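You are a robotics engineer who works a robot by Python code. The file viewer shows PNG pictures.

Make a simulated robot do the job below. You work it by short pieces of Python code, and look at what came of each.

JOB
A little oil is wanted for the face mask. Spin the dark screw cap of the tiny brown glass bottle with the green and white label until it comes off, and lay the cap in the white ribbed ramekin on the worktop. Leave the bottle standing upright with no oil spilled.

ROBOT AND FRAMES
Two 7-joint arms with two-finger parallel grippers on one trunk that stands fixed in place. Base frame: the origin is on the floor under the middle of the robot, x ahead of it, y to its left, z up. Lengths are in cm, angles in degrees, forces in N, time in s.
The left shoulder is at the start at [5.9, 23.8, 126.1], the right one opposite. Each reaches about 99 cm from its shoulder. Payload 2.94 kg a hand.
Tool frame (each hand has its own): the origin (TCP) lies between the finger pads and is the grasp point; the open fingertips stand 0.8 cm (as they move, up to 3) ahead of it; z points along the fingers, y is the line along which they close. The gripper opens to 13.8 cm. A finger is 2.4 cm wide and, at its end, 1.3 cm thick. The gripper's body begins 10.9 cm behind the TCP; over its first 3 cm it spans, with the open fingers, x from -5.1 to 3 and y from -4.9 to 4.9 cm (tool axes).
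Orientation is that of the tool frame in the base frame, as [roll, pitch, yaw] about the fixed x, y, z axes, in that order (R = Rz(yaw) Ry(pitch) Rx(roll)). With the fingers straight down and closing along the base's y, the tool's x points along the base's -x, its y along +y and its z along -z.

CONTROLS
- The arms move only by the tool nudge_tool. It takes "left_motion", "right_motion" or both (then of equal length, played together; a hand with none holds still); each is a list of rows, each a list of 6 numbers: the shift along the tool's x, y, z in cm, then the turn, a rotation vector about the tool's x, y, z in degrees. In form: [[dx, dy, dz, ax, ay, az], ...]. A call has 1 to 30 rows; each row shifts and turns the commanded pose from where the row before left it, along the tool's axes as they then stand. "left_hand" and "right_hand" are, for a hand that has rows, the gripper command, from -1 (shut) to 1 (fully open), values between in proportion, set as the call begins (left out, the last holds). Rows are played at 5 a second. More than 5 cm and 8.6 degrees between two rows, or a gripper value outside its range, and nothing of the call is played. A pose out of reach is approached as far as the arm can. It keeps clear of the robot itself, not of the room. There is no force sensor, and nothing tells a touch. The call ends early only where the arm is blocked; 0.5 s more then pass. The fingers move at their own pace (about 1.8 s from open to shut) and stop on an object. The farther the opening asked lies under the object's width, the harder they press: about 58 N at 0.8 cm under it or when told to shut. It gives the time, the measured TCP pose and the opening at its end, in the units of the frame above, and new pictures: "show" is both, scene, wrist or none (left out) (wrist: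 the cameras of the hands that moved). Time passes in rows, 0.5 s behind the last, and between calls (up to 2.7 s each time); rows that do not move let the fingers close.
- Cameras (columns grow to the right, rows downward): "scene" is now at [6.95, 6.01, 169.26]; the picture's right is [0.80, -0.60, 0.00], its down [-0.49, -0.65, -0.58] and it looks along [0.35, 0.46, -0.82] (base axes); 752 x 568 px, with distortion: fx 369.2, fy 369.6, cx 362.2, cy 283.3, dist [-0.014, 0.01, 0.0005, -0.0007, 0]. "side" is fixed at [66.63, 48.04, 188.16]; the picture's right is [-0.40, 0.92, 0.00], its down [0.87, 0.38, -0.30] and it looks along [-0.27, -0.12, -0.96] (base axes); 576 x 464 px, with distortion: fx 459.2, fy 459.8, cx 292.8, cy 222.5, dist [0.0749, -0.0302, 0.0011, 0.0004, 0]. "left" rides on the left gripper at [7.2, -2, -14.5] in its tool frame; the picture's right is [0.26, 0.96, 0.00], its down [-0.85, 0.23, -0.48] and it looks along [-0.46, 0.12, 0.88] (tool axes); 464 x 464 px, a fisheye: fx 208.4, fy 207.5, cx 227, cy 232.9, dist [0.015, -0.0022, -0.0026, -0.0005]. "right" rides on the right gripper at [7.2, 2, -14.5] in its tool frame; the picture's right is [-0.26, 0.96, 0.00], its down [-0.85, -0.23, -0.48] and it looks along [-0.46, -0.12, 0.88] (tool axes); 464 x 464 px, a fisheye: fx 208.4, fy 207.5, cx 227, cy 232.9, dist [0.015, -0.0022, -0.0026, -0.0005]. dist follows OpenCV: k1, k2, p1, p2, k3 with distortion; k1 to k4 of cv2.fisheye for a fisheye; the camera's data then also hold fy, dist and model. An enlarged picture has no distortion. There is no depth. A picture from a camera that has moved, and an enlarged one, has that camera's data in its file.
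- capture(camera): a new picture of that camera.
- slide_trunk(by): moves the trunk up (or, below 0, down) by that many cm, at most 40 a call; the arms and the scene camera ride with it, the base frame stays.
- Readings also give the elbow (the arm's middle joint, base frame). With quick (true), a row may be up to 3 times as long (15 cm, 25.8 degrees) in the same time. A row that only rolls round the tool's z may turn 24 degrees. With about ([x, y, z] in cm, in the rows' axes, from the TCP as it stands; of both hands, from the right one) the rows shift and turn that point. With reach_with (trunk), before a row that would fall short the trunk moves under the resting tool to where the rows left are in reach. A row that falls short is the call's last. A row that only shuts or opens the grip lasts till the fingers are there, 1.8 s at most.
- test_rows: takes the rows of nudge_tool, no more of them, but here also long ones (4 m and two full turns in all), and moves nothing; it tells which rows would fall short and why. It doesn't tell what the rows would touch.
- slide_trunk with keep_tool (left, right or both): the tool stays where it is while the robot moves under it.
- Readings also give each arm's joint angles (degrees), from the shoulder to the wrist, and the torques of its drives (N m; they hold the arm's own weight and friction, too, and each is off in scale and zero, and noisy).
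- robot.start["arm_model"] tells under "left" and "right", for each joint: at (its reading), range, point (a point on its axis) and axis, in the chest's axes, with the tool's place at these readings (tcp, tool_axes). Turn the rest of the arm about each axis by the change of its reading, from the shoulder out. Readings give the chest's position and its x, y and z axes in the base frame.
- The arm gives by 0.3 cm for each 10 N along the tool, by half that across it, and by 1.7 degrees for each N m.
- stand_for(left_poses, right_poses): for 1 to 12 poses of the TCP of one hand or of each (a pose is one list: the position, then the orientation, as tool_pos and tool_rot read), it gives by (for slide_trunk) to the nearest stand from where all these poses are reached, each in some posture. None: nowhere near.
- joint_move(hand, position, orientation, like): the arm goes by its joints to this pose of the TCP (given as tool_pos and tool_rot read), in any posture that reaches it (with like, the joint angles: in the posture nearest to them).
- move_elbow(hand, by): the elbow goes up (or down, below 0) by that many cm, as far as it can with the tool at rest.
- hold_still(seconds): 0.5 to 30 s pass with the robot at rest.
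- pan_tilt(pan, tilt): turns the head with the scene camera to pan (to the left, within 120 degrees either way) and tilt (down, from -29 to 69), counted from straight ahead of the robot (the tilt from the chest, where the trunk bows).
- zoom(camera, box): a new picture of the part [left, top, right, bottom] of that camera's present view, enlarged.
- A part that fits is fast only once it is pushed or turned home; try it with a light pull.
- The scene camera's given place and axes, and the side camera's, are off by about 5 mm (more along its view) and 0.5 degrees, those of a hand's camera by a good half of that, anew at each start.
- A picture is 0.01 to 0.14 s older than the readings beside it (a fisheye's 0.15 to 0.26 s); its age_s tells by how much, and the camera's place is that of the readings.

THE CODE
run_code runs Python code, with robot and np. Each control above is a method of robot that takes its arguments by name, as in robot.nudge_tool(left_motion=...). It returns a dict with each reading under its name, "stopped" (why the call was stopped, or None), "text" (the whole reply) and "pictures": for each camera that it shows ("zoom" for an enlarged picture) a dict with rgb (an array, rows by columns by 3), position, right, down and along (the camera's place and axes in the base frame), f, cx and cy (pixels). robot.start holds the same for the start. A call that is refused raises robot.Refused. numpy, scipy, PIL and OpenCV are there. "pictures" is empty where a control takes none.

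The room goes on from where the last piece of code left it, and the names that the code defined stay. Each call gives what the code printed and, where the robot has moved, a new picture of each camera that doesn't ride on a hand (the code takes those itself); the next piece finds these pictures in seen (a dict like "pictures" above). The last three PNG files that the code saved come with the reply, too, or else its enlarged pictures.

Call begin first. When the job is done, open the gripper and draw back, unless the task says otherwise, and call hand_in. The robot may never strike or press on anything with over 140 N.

Request:
begin()

```text
The code runs in /workdir/runs/start0.
time_s: 0.0
left_tool_pos: [20.18, 65.89, 125.73]
left_tool_rot: [-179.9, 0.0, 179.9]
left_width: 13.8
left_joint angles: [129.5, 37.6, 81.2, 109.7, 48.7, 88.4, 54.0]
left_joint torques: [12.16, -5.21, -7.71, -7.0, 1.12, 0.13, -0.03]
left_elbow: [33.17, 32.4, 150.19]
right_tool_pos: [50.26, 9.16, 126.91]
right_tool_rot: [-180.0, -0.1, -179.9]
right_width: 13.8
right_joint angles: [116.9, 27.8, -69.9, 64.2, -68.9, 105.8, -114.3]
right_joint torques: [27.81, 9.07, 11.47, -3.67, 1.12, 0.01, -0.2]
right_elbow: [39.87, -22.31, 141.86]
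trunk travel left (down, up): [-40.0, 33.4]
chest position: [2.12, 0.02, 123.04]
chest axes: [[0.9984, 0.0004, -0.0566], [-0.0004, 1.0, -0.0004], [0.0566, 0.0004, 0.9984]]
head pan, tilt: [53.0, 54.7]
at 0 s; pictures: scene, side
```

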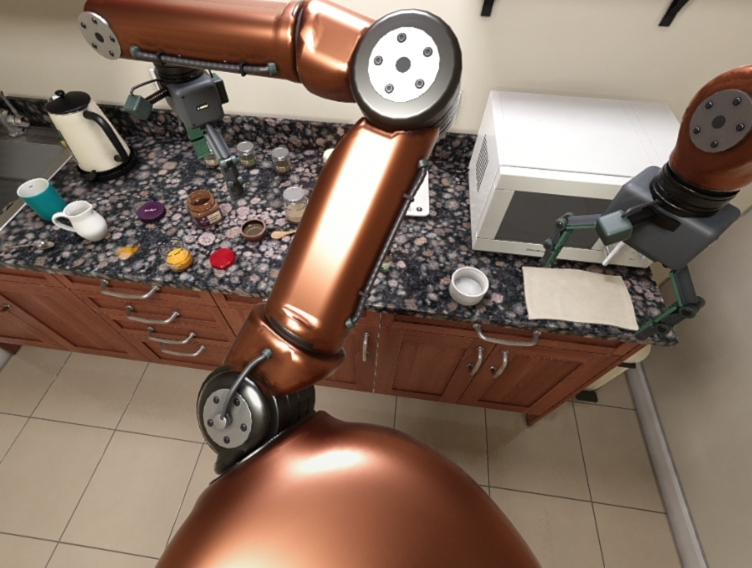

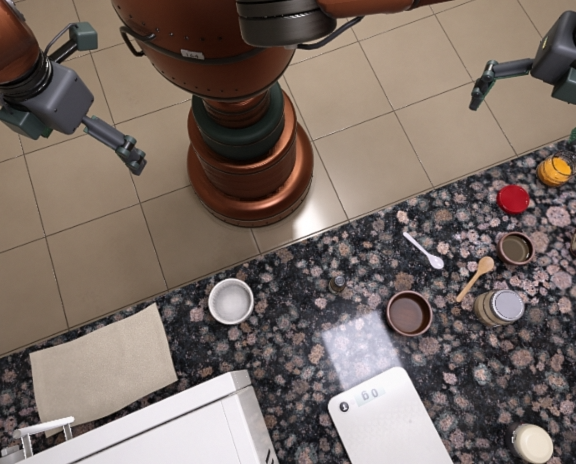

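```python
print(robot.start.keys())
print(robot.start['arm_model'])
r=robot.zoom(camera='side',box=[290,240,390,320])
from PIL import Image
Image.fromarray(r['pictures']['zoom']['rgb']).save('a.png')
print({k:v for k,v in r['pictures']['zoom'].items() if k!='rgb'})
r=robot.zoom(camera='side',box=[180,200,460,400])
Image.fromarray(r['pictures']['zoom']['rgb']).save('b.png')
r=robot.zoom(camera='scene',box=[340,200,520,340])
Image.fromarray(r['pictures']['zoom']['rgb']).save('c.png')
for c in robot.start['pictures']:
    print(c,{k:v for k,v in robot.start['pictures'][c].items() if k!='rgb'})
```

```text
dict_keys(['stopped', 'text', 'time_s', 'left_tool_pos', 'left_tool_rot', 'left_width', 'left_joint angles', 'left_joint torques', 'left_elbow', 'right_tool_pos', 'right_tool_rot', 'right_width', 'right_joint angles', 'right_joint torques', 'right_elbow', 'trunk travel left (down, up)', 'chest position', 'chest axes', 'head pan, tilt', 'pictures', 'arm_model'])
{'left': {'at': [129.5, 37.63, 81.22, 109.67, 48.67, 88.44, 53.96], 'range': [[-66.0, 170.0], [-23.0, 147.0], [-147.0, 147.0], [2.0, 144.0], [-164.0, 164.0], [-115.0, 115.0], [-172.0, 172.0]], 'point': [[1.96, 17.45, 0.01], [3.65, 23.78, 3.43], [11.76, 25.55, 10.99], [29.56, 32.57, 29.18], [24.85, 42.96, 30.72], [16.38, 65.81, 29.61], [16.69, 65.81, 24.12]], 'axis': [[0.0001, -0.9552, -0.2959], [-0.6363, -0.2283, 0.7369], [-0.7229, -0.1572, -0.6729], [-0.5877, -0.3723, 0.7183], [0.5856, -0.8084, 0.0601], [-0.8074, -0.5883, -0.046], [-0.0566, -0.0005, 0.9984]], 'slides': [False, False, False, False, False, False, False], 'tcp': [17.83, 65.82, 3.95], 'tool_axes': [[-0.9984, 0.0001, -0.0566], [0.0001, 1.0, 0.0005], [0.0566, 0.0005, -0.9984]]}, 'right': {'at': [116.9, 27.8, -69.86, 64.24, -68.92, 105.8, -114.31], 'range':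 [[-66.0, 170.0], [-23.0, 147.0], [-147.0, 147.0], [2.0, 144.0], [-164.0, 164.0], [-115.0, 115.0], [-172.0, 172.0]], 'point': [[1.96, -17.54, 0.0], [3.91, -24.0, 3.03], [13.75, -24.5, 8.42], [36.72, -22.51, 21.28], [43.42, -14.31, 25.78], [46.37, 8.99, 32.37], [46.68, 8.99, 26.88]], 'axis': [[-0.0001, -0.9554, 0.2952], [0.4526, -0.2632, -0.852], [0.8764, -0.0446, 0.4794], [-0.4815, -0.0847, 0.8723], [0.3794, 0.8771, 0.2946], [-0.9104, 0.4107, -0.0504], [0.0556, 0.0008, -0.9985]], 'slides': [False, False, False, False, False, False, False], 'tcp': [47.8, 9.01, 6.71], 'tool_axes': [[-0.9985, -0.001, -0.0556], [-0.0011, 1.0, 0.0007], [0.0556, 0.0008, -0.9985]]}}
{'position': array([ 66.63,  48.04, 188.16]), 'right': array([-0.4016,  0.9158,  0.    ]), 'down': array([ 0.8747,  0.3836, -0.2962]), 'along': array([-0.2713, -0.119 , -0.9551]), 'f': 2654.7, 'cx': 16.1, 'cy': -100.4, 'age_s': 0.107}
scene {'position': array([  6.95,   6.01, 169.26]), 'right': array([ 0.7989, -0.6015,  0.    ]), 'down': array([-0.4913, -0.6525, -0.577 ]), 'along': array([ 0.347 ,  0.4609, -0.8168]), 'f': 369.2, 'cx': 362.2, 'cy': 283.3, 'fy': 369.6, 'dist': array([-0.014 ,  0.01  ,  0.0005, -0.0007,  0.    ]), 'model': 'radial', 'age_s': 0.083}
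right {'position': array([ 42.94,  11.1 , 141.43]), 'right': array([2.604e-01, 9.655e-01, 6.000e-04]), 'down': array([ 0.8499, -0.2295,  0.4742]), 'along': array([ 0.458 , -0.123 , -0.8804]), 'f': 208.4, 'cx': 227.0, 'cy': 232.9, 'fy': 207.5, 'dist': array([ 0.015 , -0.0022, -0.0026, -0.0005]), 'model': 'fisheye', 'age_s': 0.189}
left {'position': array([ 12.89,  63.88, 140.19]), 'right': array([-2.628e-01,  9.649e-01,  4.000e-04]), 'down': array([0.8489, 0.231 , 0.4754]), 'along': array([ 0.4586,  0.1253, -0.8798]), 'f': 208.4, 'cx': 227.0, 'cy': 232.9, 'fy': 207.5, 'dist': array([ 0.015 , -0.0022, -0.0026, -0.0005]), 'model': 'fisheye', 'age_s': 0.192}
side {'position': array([ 66.63,  48.04, 188.16]), 'right': array([-0.4016,  0.9158,  0.    ]), 'down': array([ 0.8747,  0.3836, -0.2962]), 'along': array([-0.2713, -0.119 , -0.9551]), 'f': 459.2, 'cx': 292.8, 'cy': 222.5, 'fy': 459.8, 'dist': array([ 0.0749, -0.0302,  0.0011,  0.0004,  0.    ]), 'model': 'radial', 'age_s': 0.107}
at 0 s; pictures: a.png, b.png, c.png
```

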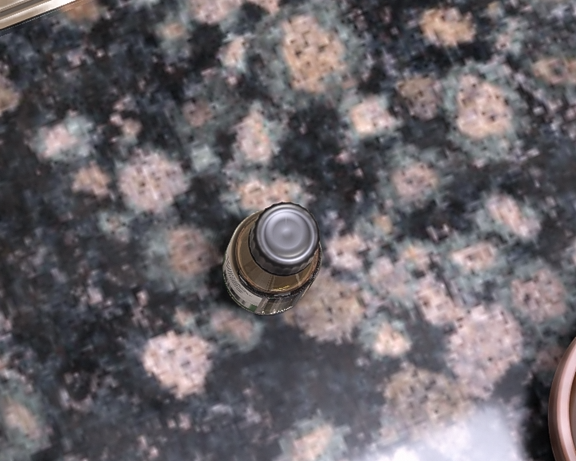

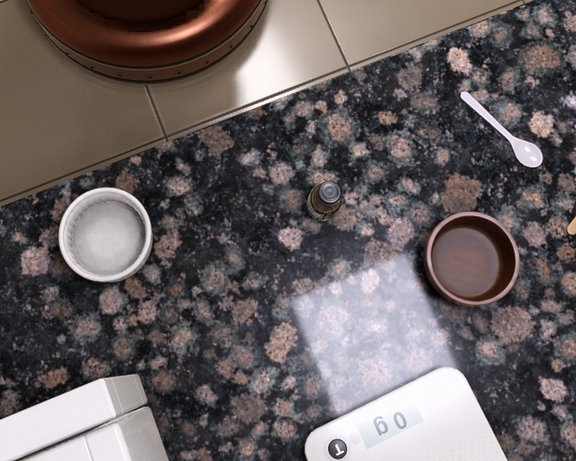

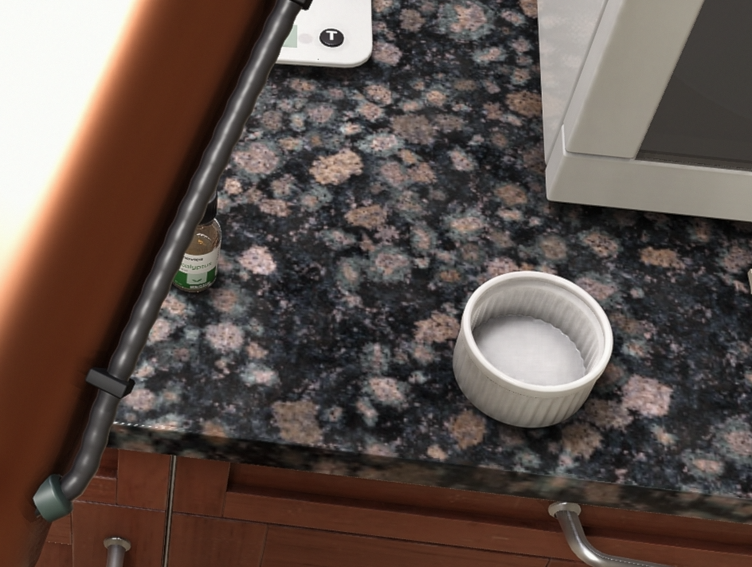

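```python
import cv2
from scipy.spatial.transform import Rotation as Rot
from PIL import Image, ImageDraw
np.set_printoptions(precision=2,suppress=True,linewidth=150)
def K(p): return np.array([[p['f'],0,p['cx']],[0,p.get('fy',p['f']),p['cy']],[0,0,1.]])
def ray(p,u,v):
    pt=np.array([[[u,v]]],float)
    if p.get('model')=='fisheye': n=cv2.fisheye.undistortPoints(pt,K(p),np.array(p['dist'],float).reshape(4,1))[0,0]
    elif p.get('model')=='radial': n=cv2.undistortPoints(pt,K(p),np.array(p['dist'],float))[0,0]
    else: n=[(u-p['cx'])/p['f'],(v-p['cy'])/p.get('fy',p['f'])]
    d=n[0]*np.array(p['right'])+n[1]*np.array(p['down'])+np.array(p['along'])
    return np.array(p['position'],float),d/np.linalg.norm(d)
def proj(p,X):
    X=np.atleast_2d(np.array(X,float))-np.array(p['position'])
    c=np.stack([X@np.array(p['right']),X@np.array(p['down']),X@np.array(p['along'])],1)
    if p.get('model')=='fisheye': o=cv2.fisheye.projectPoints(c.reshape(-1,1,3),np.zeros(3),np.zeros(3),K(p),np.array(p['dist'],float).reshape(4,1))[0].reshape(-1,2)
    elif p.get('model')=='radial': o=cv2.projectPoints(c,np.zeros(3),np.zeros(3),K(p),np.array(p['dist'],float))[0].reshape(-1,2)
    else: o=np.stack([p['f']*c[:,0]/c[:,2]+p['cx'],p.get('fy',p['f'])*c[:,1]/c[:,2]+p['cy']],1)
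    return o
def tri(rays):
    A=np.zeros((3,3));b=np.zeros(3)
    for o,d in rays:
        M=np.eye(3)-np.outer(d,d);A+=M;b+=M@o
    X=np.linalg.solve(A,b)
    return X,[float(np.linalg.norm(np.cross(X-o,d))) for o,d in rays]
def onz(r,z):
    o,d=r; return o+d*(z-o[2])/d[2]
def save(p,name,s=1):
    im=Image.fromarray(p['rgb'])
    if s!=1: im=im.resize((int(im.width*s),int(im.height*s)),Image.LANCZOS)
    im.save(name)
def zm(cam,box,name=None):
    p=robot.zoom(camera=cam,box=[int(round(b)) for b in box])['pictures']['zoom']
    if name: save(p,name)
    return p
za=zm('side',[290,240,390,320]);zb=zm('side',[180,200,460,400]);zc=zm('scene',[340,200,520,340])
print('ramekin rim',tri([ray(zb,105,234),ray(zc,536,332)]))
print('T',tri([ray(zb,337,449),ray(zc,331,37)]))
print('bottle',tri([ray(za,270,270),ray(zc,196,272)]))
save(robot.start['pictures']['left'],'l.png',1.6);save(robot.start['pictures']['right'],'r.png',1.6)
```

```text
ramekin rim (array([60.11, 31.96, 95.12]), [0.3174824541197976, 0.3174824541197742])
T (array([69.19, 60.16, 92.89]), [0.34575437201796744, 0.34575437201797876])
bottle (array([48.32, 50.29, 91.37]), [0.13241671767935753, 0.13241671767934632])
at 0 s; pictures: l.png, r.png
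```

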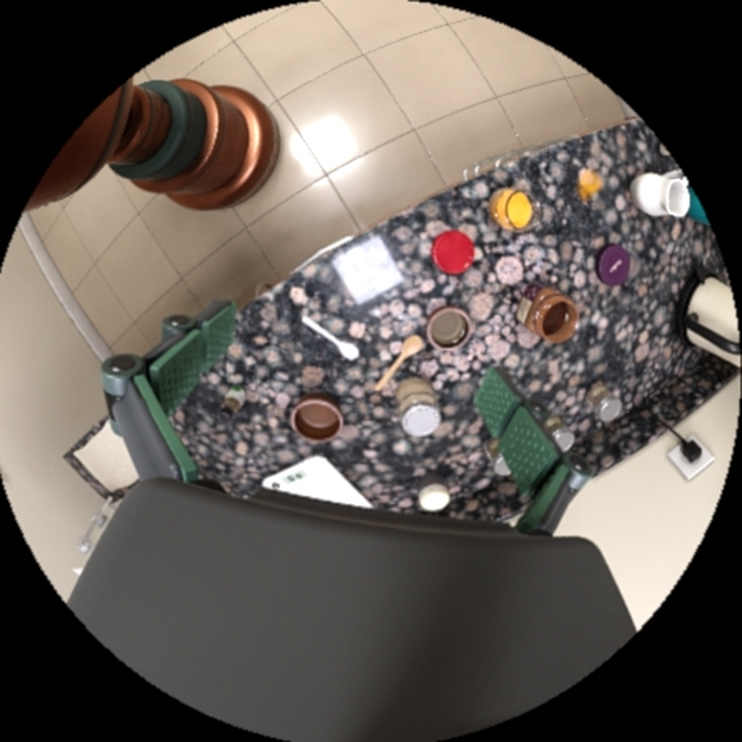

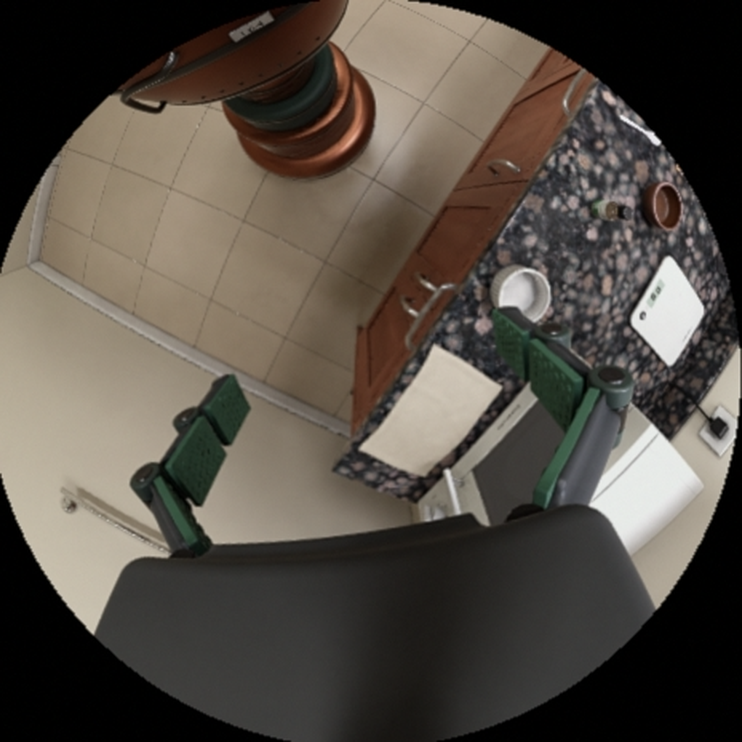

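```python
S=dict(robot.start)
def upd(r):
    for k,v in r.items():
        if k not in('pictures','text'): S[k]=v
    if r.get('stopped'): print('STOPPED',r['stopped'])
    return r
def pose(h): return np.array(S[h+'_tool_pos'],float),Rot.from_euler('xyz',S[h+'_tool_rot'],degrees=True)
def ori(a,t,roll=0):
    a,t=np.radians([a,t])
    z=np.array([np.cos(t)*np.cos(a),np.cos(t)*np.sin(a),-np.sin(t)]);x=np.array([np.sin(t)*np.cos(a),np.sin(t)*np.sin(a),np.cos(t)])
    return Rot.from_matrix(np.stack([x,np.cross(z,x),z],1))*Rot.from_euler('z',roll,degrees=True)
def eul(R): return R.as_euler('xyz',degrees=True).tolist()
def rows_to(p0,R0,p1,R1,step=3,ast=6,n=None):
    p1=np.array(p1,float);rv=(R0.inv()*R1).as_rotvec()
    if n is None: n=max(1,int(np.ceil(max(np.linalg.norm(p1-p0)/step,np.degrees(np.linalg.norm(rv))/ast))))
    rows=[]
    for i in range(n):
        Ri=R0*Rot.from_rotvec(rv*i/n)
        rows.append(np.r_[Ri.inv().apply((p1-p0)/n),np.degrees(rv)/n].tolist())
    return rows
def st(h=None):
    for k in ([h] if h else ['left','right']):
        print(k,S[k+'_tool_pos'],S[k+'_tool_rot'],'w',S[k+'_width'],'q',S[k+'_joint angles'],'elb',S[k+'_elbow'],'tq',S[k+'_joint torques'])
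def go(h,p,R=None,step=3,ast=6,grip=None,show=None):
    p0,R0=pose(h)
    rows=rows_to(p0,R0,p,R if R is not None else R0,step,ast)
    for i in range(0,len(rows),30):
        kw={h+'_motion':rows[i:i+30]}
        if grip is not None: kw[h+'_hand']=grip
        if show: kw['show']=show
        r=upd(robot.nudge_tool(**kw))
        if r['stopped']: print(r['text']);break
    return r
def test(h,p,R):
    p0,R0=pose(h)
    r=robot.test_rows(**{h+'_motion':rows_to(p0,R0,p,R,n=20)})
    print(r['text']);return r
# counter edge
e1=onz(ray(zb,0,207),90);e2=onz(ray(zb,520,8),90);print(e1,e2,np.degrees(np.arctan2(*(e2-e1)[[1,0]])))
B=np.array([48.3,50.3,93.])
d=(e2-e1)/np.linalg.norm(e2-e1);print('dist from edge',np.cross(d,B-e1)[2])
for a in(50,60,70):
    R=ori(a,22);p=B-R.apply([0,0,2])
    print(a,robot.stand_for(right_poses=[list(p)+eul(R),list(p-R.apply([0,0,12]))+eul(R)],left_poses=[[48.3,50.3,101]+eul(ori(180,90)),[60,32,97]+eul(ori(180,90))])['text'])
test('right',B-ori(60,22).apply([0,0,20]),ori(60,22))
```

```text
[61.79 19.63 90.  ] [19.24 61.86 90.  ] 135.2220853466306
dist from edge -12.263621935096673
50 by: -10.0
60 by: -20.0
70 by: -20.0
every row is in reach
at 0 s; pictures: scene, side
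```

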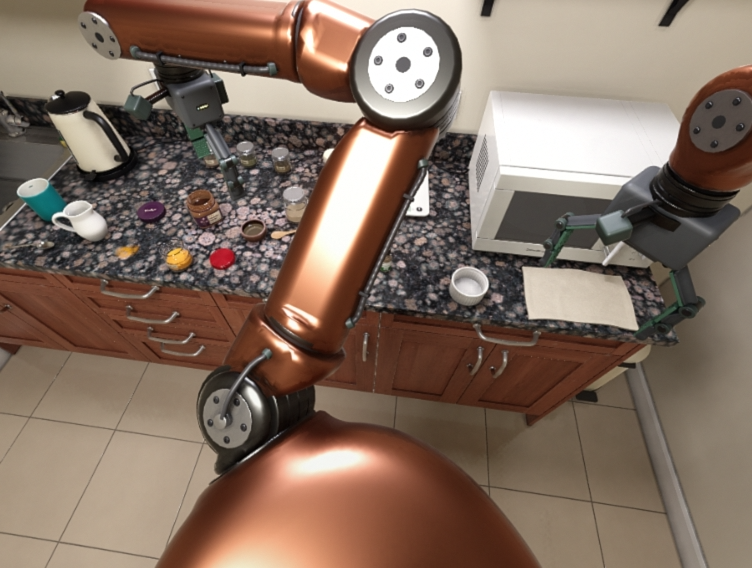

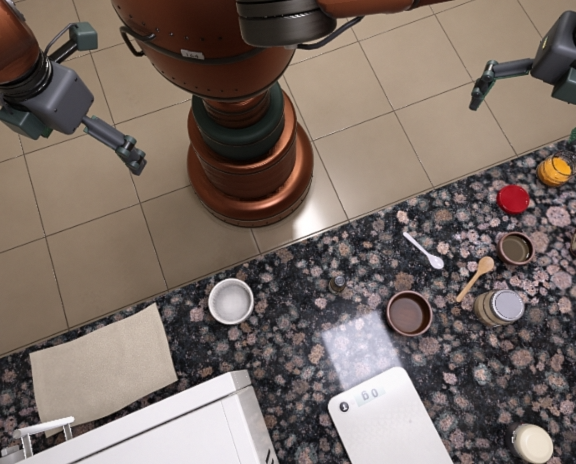

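```python
Rd=ori(180,90);print(eul(Rd))
test('left',[47,52,118],Rd)
r=go('left',[47,52,118],Rd,step=3)
st()
pl=robot.capture(camera='left')['pictures']['left'];save(pl,'l.png',1.6)
u,v=proj(pl,[48.3,50.3,94])[0];print(u,v)
z1=zm('left',[u-40,v-40,u+40,v+40],'a.png')
```

```text
[180.0, 0.0, 180.0]
every row is in reach
left [47.02, 52.08, 118.14] [180.0, -0.3, -180.0] w 13.8 q [128.7, 13.6, 110.3, 106.7, 58.2, 83.3, 91.3] elb [36.92, 17.74, 146.27] tq [21.02, 1.98, -8.0, -5.5, 1.16, 0.07, -0.12]
right [50.23, 9.13, 126.95] [-180.0, -0.1, -179.9] w 13.8 q [116.9, 27.8, -69.9, 64.2, -68.9, 105.9, -114.4] elb [39.87, -22.31, 141.86] tq [27.44, 9.31, 11.48, -3.86, 1.11, 0.01, -0.2]
216.19645481206754 173.48028891580796
at 3 s; pictures: scene, side, l.png, a.png
```

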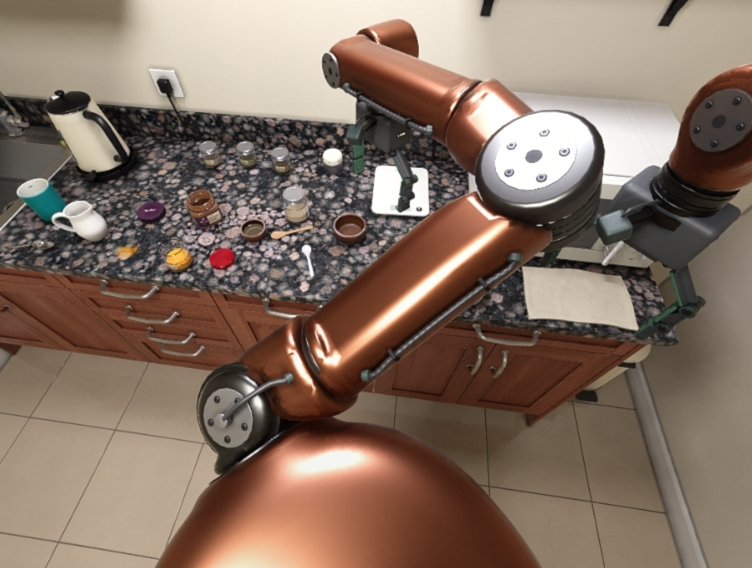

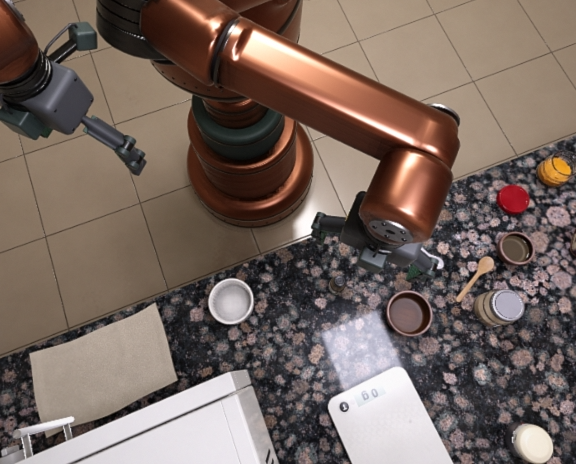

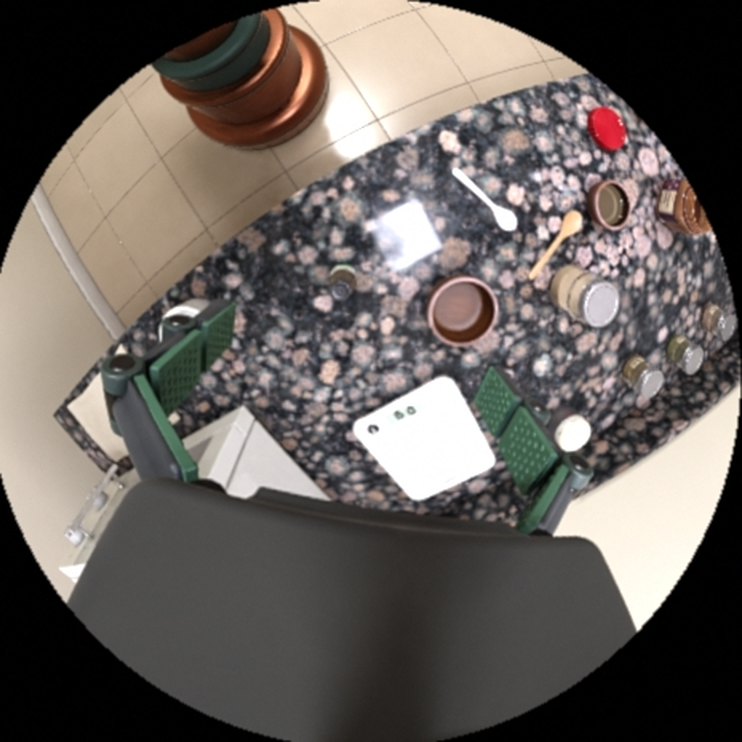

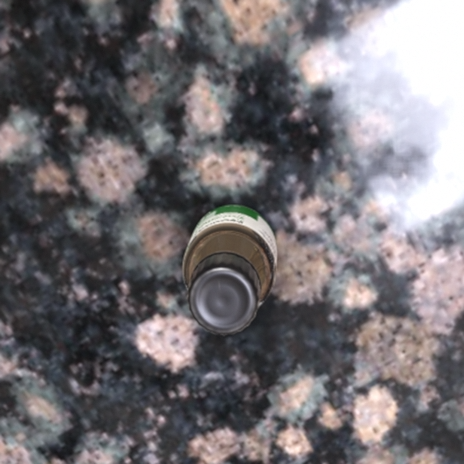

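```python
print('captop',tri([ray(za,287,231),ray(z1,222,299)]))
for a,b in [((177,363),(166,342)),((152,181),(110,168)),((91,181),(50,178)),((389,339),(357,294))]:
    print(tri([ray(za,*a),ray(z1,*b)]))
r=upd(robot.nudge_tool(left_motion=[[0]*6],left_hand=-1))
st('left')
pl=robot.capture(camera='left')['pictures']['left'];save(pl,'l.png',1.6)
p=robot.capture(camera='scene')['pictures']['scene']
u,v=proj(p,S['left_tool_pos'])[0]
zs=zm('scene',[u-65,v-65,u+65,v+35],'a.png')
p=robot.capture(camera='right')['pictures']['right']
u,v=proj(p,S['left_tool_pos'])[0];print(u,v)
save(p,'r.png',1.6)
```

```text
captop (array([48.54, 50.07, 99.77]), [0.03789620402100572, 0.03789620402098732])
(array([52.91, 48.39, 91.55]), [0.014172689809929096, 0.014172689809910858])
(array([47.13, 45.02, 91.47]), [0.06370007280121326, 0.06370007280123105])
(array([48.04, 42.96, 91.48]), [0.07026798863582501, 0.07026798863583104])
(array([49.08, 55.05, 91.82]), [0.0023311280246755637, 0.0023311280246741347])
left [46.99, 52.09, 118.13] [-179.9, -0.3, -180.0] w 0.0 q [128.7, 13.6, 110.2, 106.7, 58.2, 83.4, 91.2] elb [37.05, 18.11, 146.29] tq [19.82, 2.07, -8.79, -5.95, 0.99, 0.29, -0.02]
458.61352134236415 136.2588938106192
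at 5 s; pictures: scene, side, l.png, a.png, r.png
```

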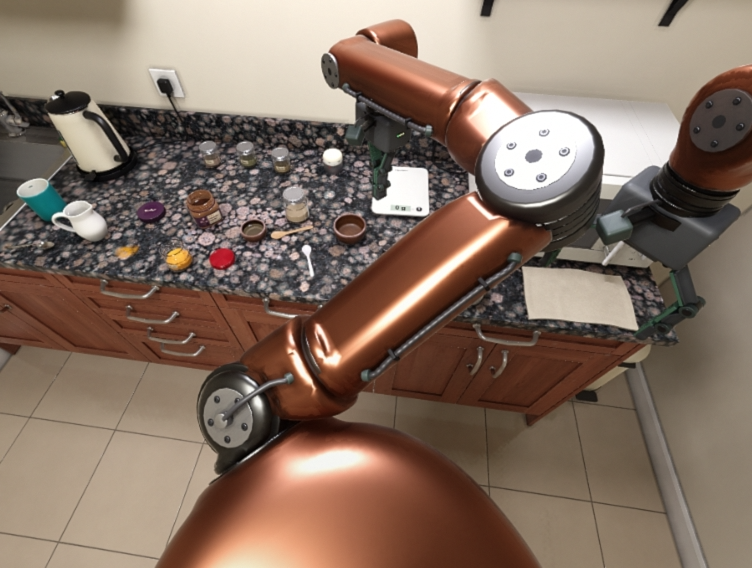

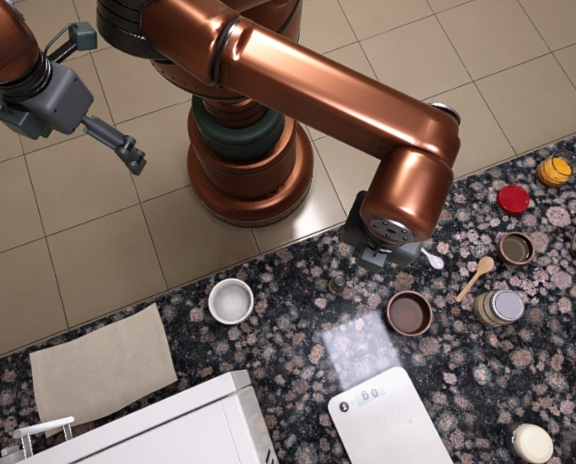

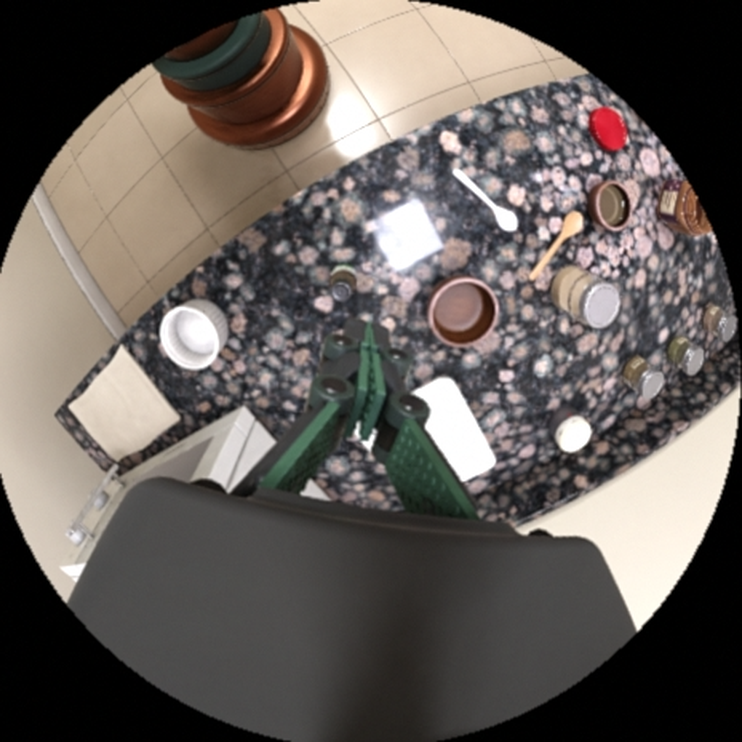

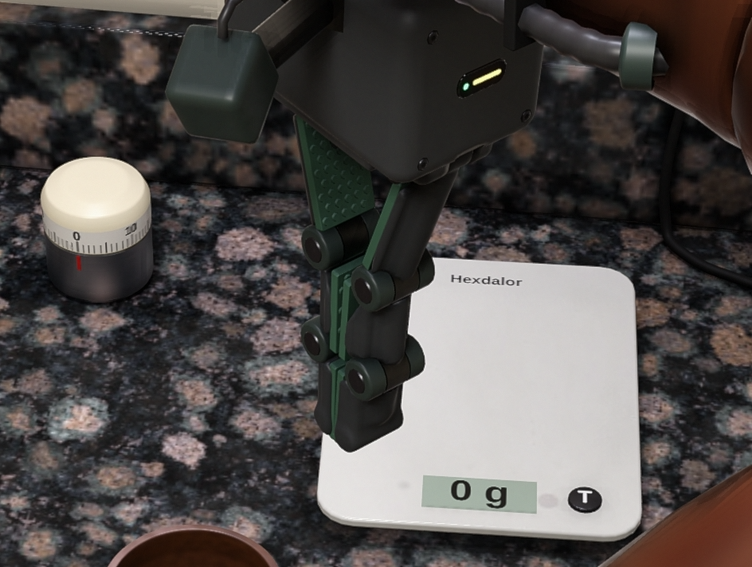

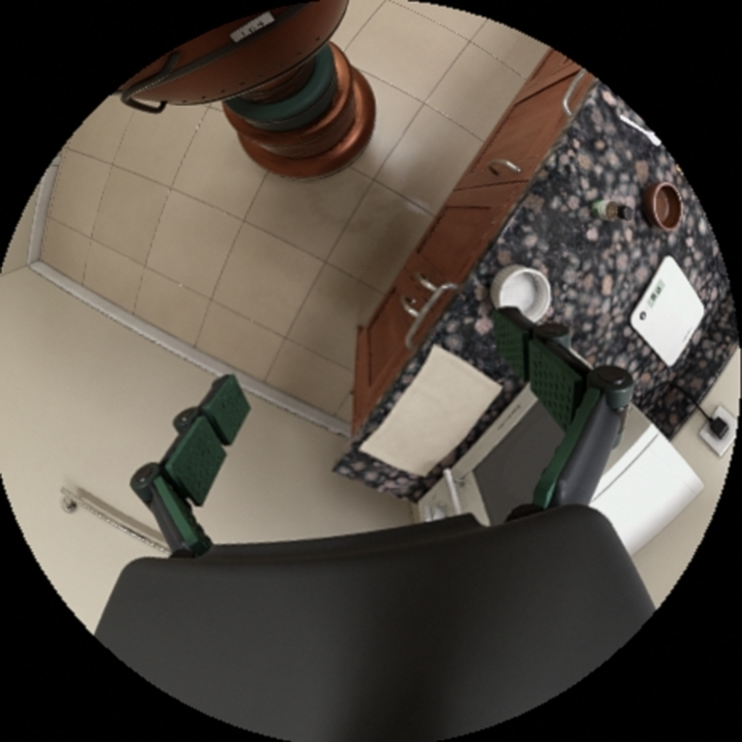

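```python
r=upd(robot.slide_trunk(by=-15,keep_tool='both'));print(r['text'])
B=np.array([48.5,50.1,94.])
RR=ori(52,17)
test('right',B-RR.apply([0,0,16])+[0,0,3],RR)
```

```text
time_s: 6.2
left_tool_pos: [47.0, 52.1, 118.12]
left_tool_rot: [180.0, -0.3, -180.0]
left_width: 0.0
left_joint angles: [129.3, 13.8, 110.2, 106.5, 57.6, 83.3, 91.4]
left_joint torques: [20.61, 2.02, -8.64, -6.17, 1.04, 0.22, -0.01]
left_elbow: [37.38, 17.7, 146.19]
right_tool_pos: [50.29, 9.11, 126.93]
right_tool_rot: [-180.0, -0.1, -179.9]
right_width: 13.8
right_joint angles: [117.3, 27.8, -69.7, 63.9, -68.8, 106.2, -114.4]
right_joint torques: [28.12, 9.55, 11.67, -4.05, 1.17, 0.07, -0.26]
right_elbow: [39.94, -22.31, 142.03]
right hand out of reach, approached as far as the arm can: row 1
trunk travel left (down, up): [-39.7, 33.7]
chest position: [2.04, 0.12, 122.67]
chest axes: [[0.9983, 0.0, -0.0586], [0.0, 1.0, -0.0002], [0.0586, 0.0002, 0.9983]]
head pan, tilt: [53.0, 54.7]
every row is in reach
at 6 s; pictures: scene, side
```

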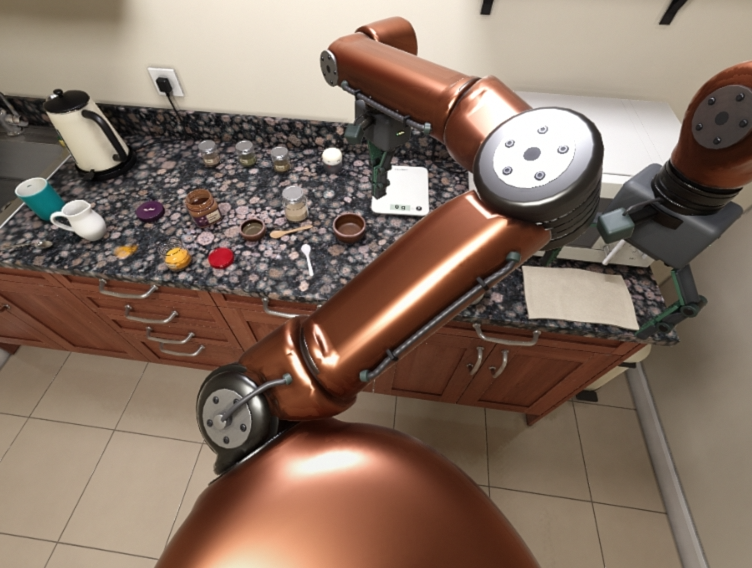

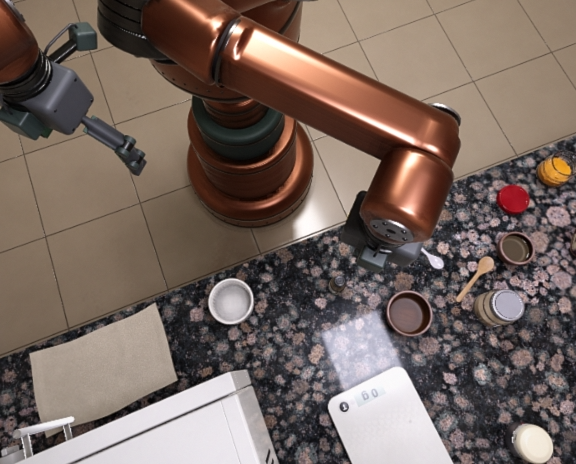

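```python
P=B-RR.apply([0,0,18])+[0,0,6]
r=test('right',P,RR)
if 'every row' in r['text']:
    r=go('right',P,RR,step=2.5,ast=6);print(r['text'])
    save(robot.capture(camera='right')['pictures']['right'],'r.png',1.6)
```

```text
every row is in reach
time_s: 11.8
left_tool_pos: [46.88, 52.16, 118.04]
left_tool_rot: [-179.9, -0.3, -180.0]
left_width: 0.0
left_joint angles: [128.6, 13.7, 110.9, 106.8, 58.2, 82.8, 91.3]
left_joint torques: [20.6, 1.97, -8.54, -5.61, 1.19, 0.16, -0.1]
left_elbow: [36.95, 17.82, 146.37]
right_tool_pos: [37.91, 36.51, 105.2]
right_tool_rot: [179.9, -73.5, 52.1]
right_width: 13.8
right_joint angles: [112.3, 0.3, -90.2, 108.6, -165.3, 70.8, 111.5]
right_joint torques: [20.41, 9.41, 12.54, -2.4, -1.05, 0.49, -0.24]
right_elbow: [38.78, -6.79, 132.48]
right joints allow a turn about the tool's z of: [60.0, -70.0]
trunk travel left (down, up): [-39.7, 33.7]
chest position: [1.92, 0.18, 123.23]
chest axes: [[0.9985, -0.0001, -0.0543], [0.0, 1.0, -0.0004], [0.0543, 0.0004, 0.9985]]
head pan, tilt: [53.0, 54.7]
at 12 s; pictures: scene, side, r.png
```

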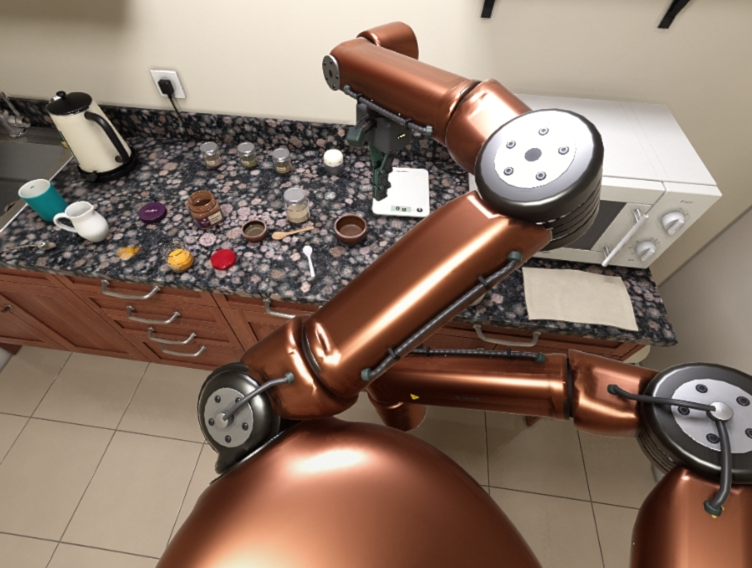

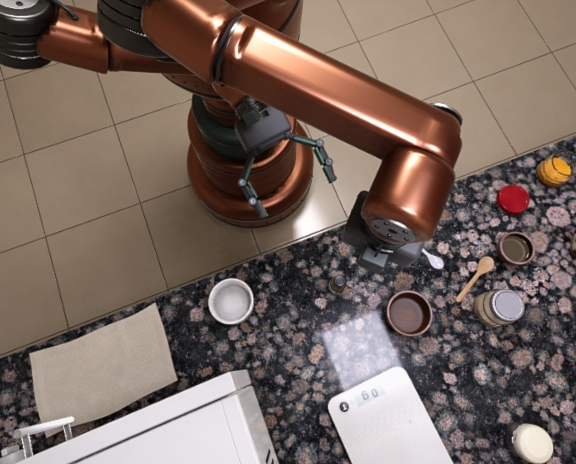

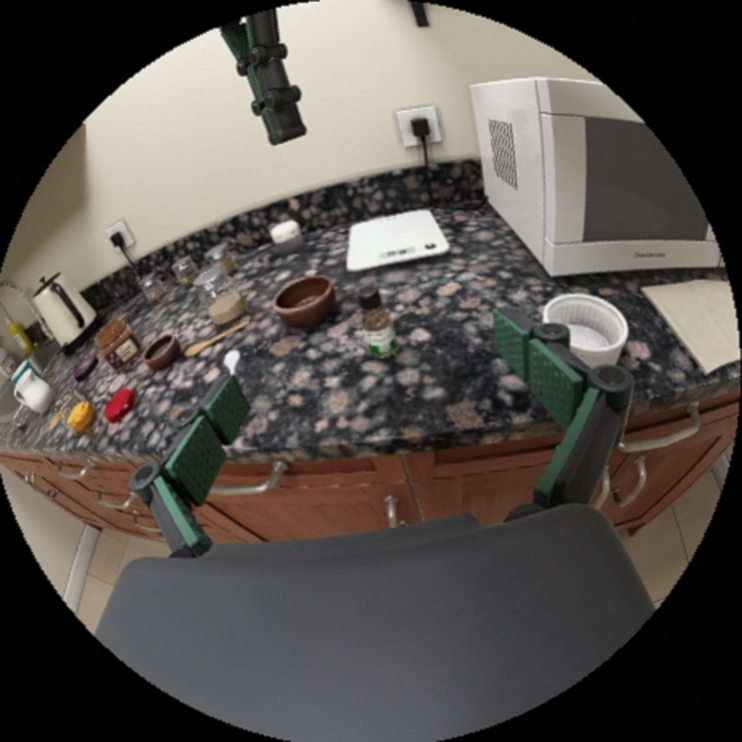

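```python
pr=robot.capture(camera='right')['pictures']['right']
u,v=proj(pr,[48.5,50.1,95.5])[0]
z2=zm('right',[u-39,v-39,u+39,v+39]);save(z2,'a.png',2)
u,v=proj(pr,S['left_tool_pos'])[0]
z3=zm('right',[u-45,v-45,u+45,v+45]);save(z3,'b.png',2)
AM=robot.start['arm_model']
def fk(h,q,cp=None,ca=None):
    m=AM[h];R=np.eye(3);t=np.zeros(3);pts=[]
    for i in range(7):
        p=np.array(m['point'][i]);a=np.array(m['axis'][i]);a=a/np.linalg.norm(a)
        pts.append(R@p+t)
        Ri=Rot.from_rotvec(a*np.radians(q[i]-m['at'][i])).as_matrix()
        t=R@(p-Ri@p)+t;R=R@Ri
    pts.append(R@np.array(m['tcp'])+t)
    Rt=R@np.array(m['tool_axes']).T
    cp=np.array(S['chest position'] if cp is None else cp);C=np.array(S['chest axes'] if ca is None else ca).T
    return np.array(pts)@C.T+cp,Rot.from_matrix(C@Rt)
for h in('left','right'):
    pts,R=fk(h,S[h+'_joint angles']);print(pts,eul(R),S[h+'_tool_pos'],S[h+'_tool_rot'])
G=B-RR.apply([0,0,1.5])
test('right',G,RR)
```

```text
[[  3.88  17.63 123.13]
 [  5.77  23.97 126.42]
 [ 14.86  21.25 132.42]
 [ 36.95  17.95 146.5 ]
 [ 39.91  29.07 146.75]
 [ 47.01  52.22 143.74]
 [ 46.99  52.21 138.24]
 [ 46.91  52.18 118.04]] [-179.91460870007842, -0.22341845937340585, 179.92219464348725] [46.88, 52.16, 118.04] [-179.9, -0.3, -180.0]
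[[  3.88 -17.36 123.13]
 [  6.05 -23.87 125.9 ]
 [ 16.14 -19.54 128.29]
 [ 38.76  -6.67 132.67]
 [ 34.98   3.26 128.24]
 [ 22.68  17.16 112.41]
 [ 25.92  21.33 110.87]
 [ 37.82  36.63 105.2 ]] [-179.94788440295275, -73.6801610794783, 52.07409603606564] [37.91, 36.51, 105.2] [179.9, -73.5, 52.1]
every row is in reach
at 12 s; pictures: scene, side, a.png, b.png
```

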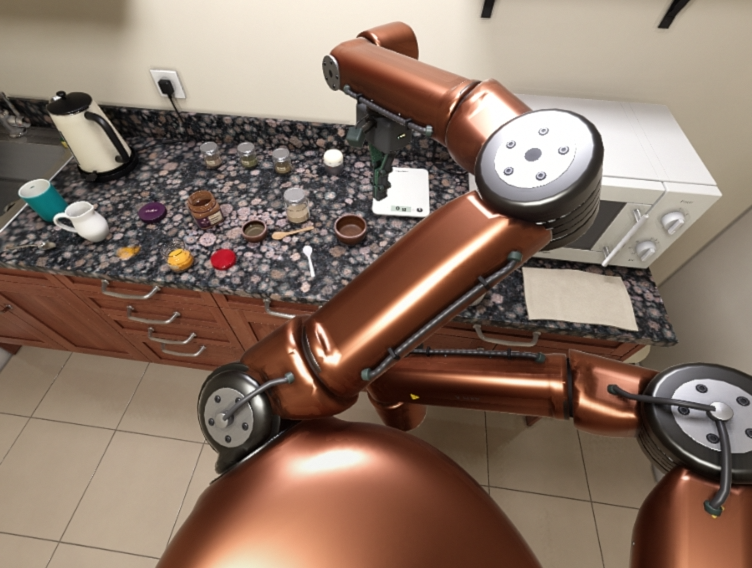

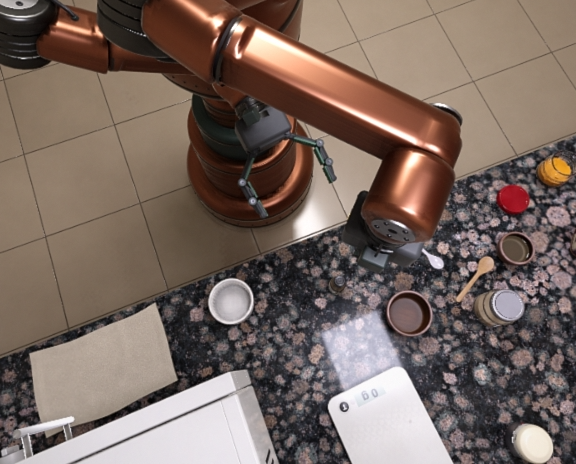

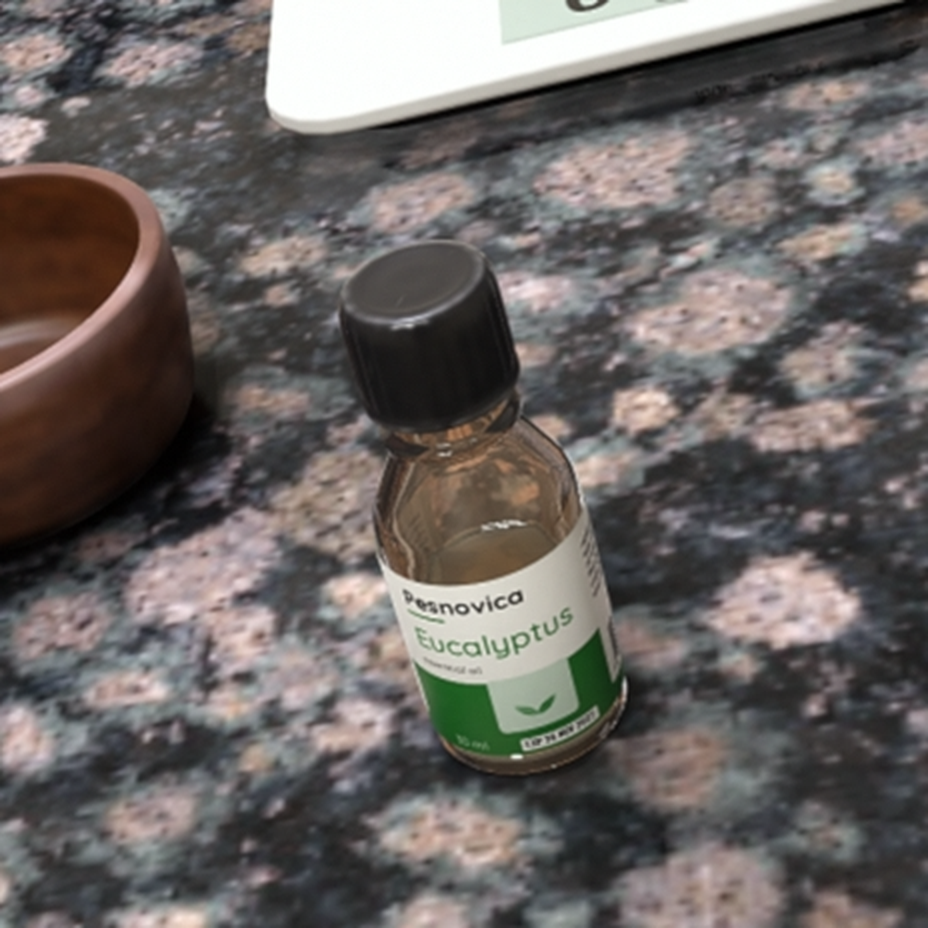

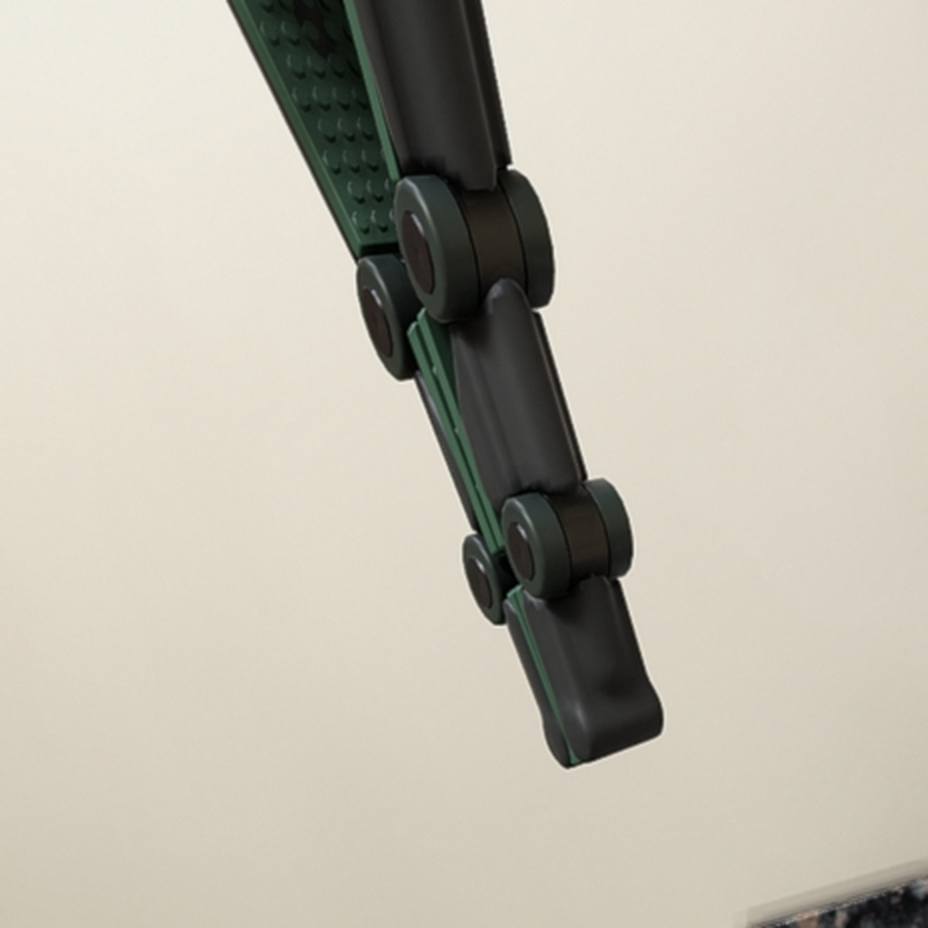

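```python
def r2(p,u,v,s=2): return ray(p,(u+.5)/s-.5,(v+.5)/s-.5)
print('captop',tri([ray(z1,222,299),r2(z2,417,279)]),tri([ray(za,287,231),r2(z2,417,279)]))
for a,b in [((166,342),(712,318)),((110,168),(785,602)),((357,294),(65,636)),((226,168),(448,830))]:
    print(tri([ray(z1,*a),r2(z2,*b)]))
print('tip',tri([r2(z3,573,764),ray(zs,333,440)]))
def circ(c,r,z,n=72):
    a=np.linspace(0,2*np.pi,n+1);return np.c_[c[0]+r*np.cos(a),c[1]+r*np.sin(a),np.full(n+1,z)]
def over(p,curves,name,s=2,pts=()):
    im=Image.fromarray(p['rgb']);im=im.resize((im.width*s,im.height*s),Image.LANCZOS);d=ImageDraw.Draw(im)
    for c in curves:
        q=(proj(p,c)+.5)*s-.5;d.line([tuple(x) for x in q],fill=(255,0,0),width=1)
    for X in pts:
        u,v=(proj(p,X)[0]+.5)*s-.5;d.line([(u-5,v),(u+5,v)],fill=(0,255,255));d.line([(u,v-5),(u,v+5)],fill=(0,255,255))
    im.save(name)
X,_=tri([ray(z1,222,299),r2(z2,417,279)])
zt=X[2]
over(z2,[circ(X,1.1,zt),circ(X,1.1,zt-1.8),circ(X,1.65,zt-3.3),circ(X,1.65,zt-8.1)],'a.png')
pL,RL=pose('left')
over(z3,[],'b.png',pts=[pL+RL.apply([x,0,z]) for x in(1.2,0) for z in(-1,0,1,2,3)])
```

```text
captop (array([48.8 , 50.09, 98.94]), [0.04821996104161867, 0.04821996104161064]) (array([48.55, 49.93, 99.15]), [0.17358588629751814, 0.17358588629752628])
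(array([51.84, 48.31, 96.58]), [0.5670127137998068, 0.567012713799795])
(array([47.75, 44.72, 95.24]), [1.4738791186951083, 1.4738791186951234])
(array([46.3 , 55.33, 93.68]), [2.3708051439644753, 2.3708051439644815])
(array([46.04, 49.18, 90.72]), [0.10191339930102596, 0.10191339930103022])
tip (array([ 45.8 ,  52.59, 115.16]), [0.3351771303056239, 0.33517713030562446])
at 12 s; pictures: a.png, b.png
```

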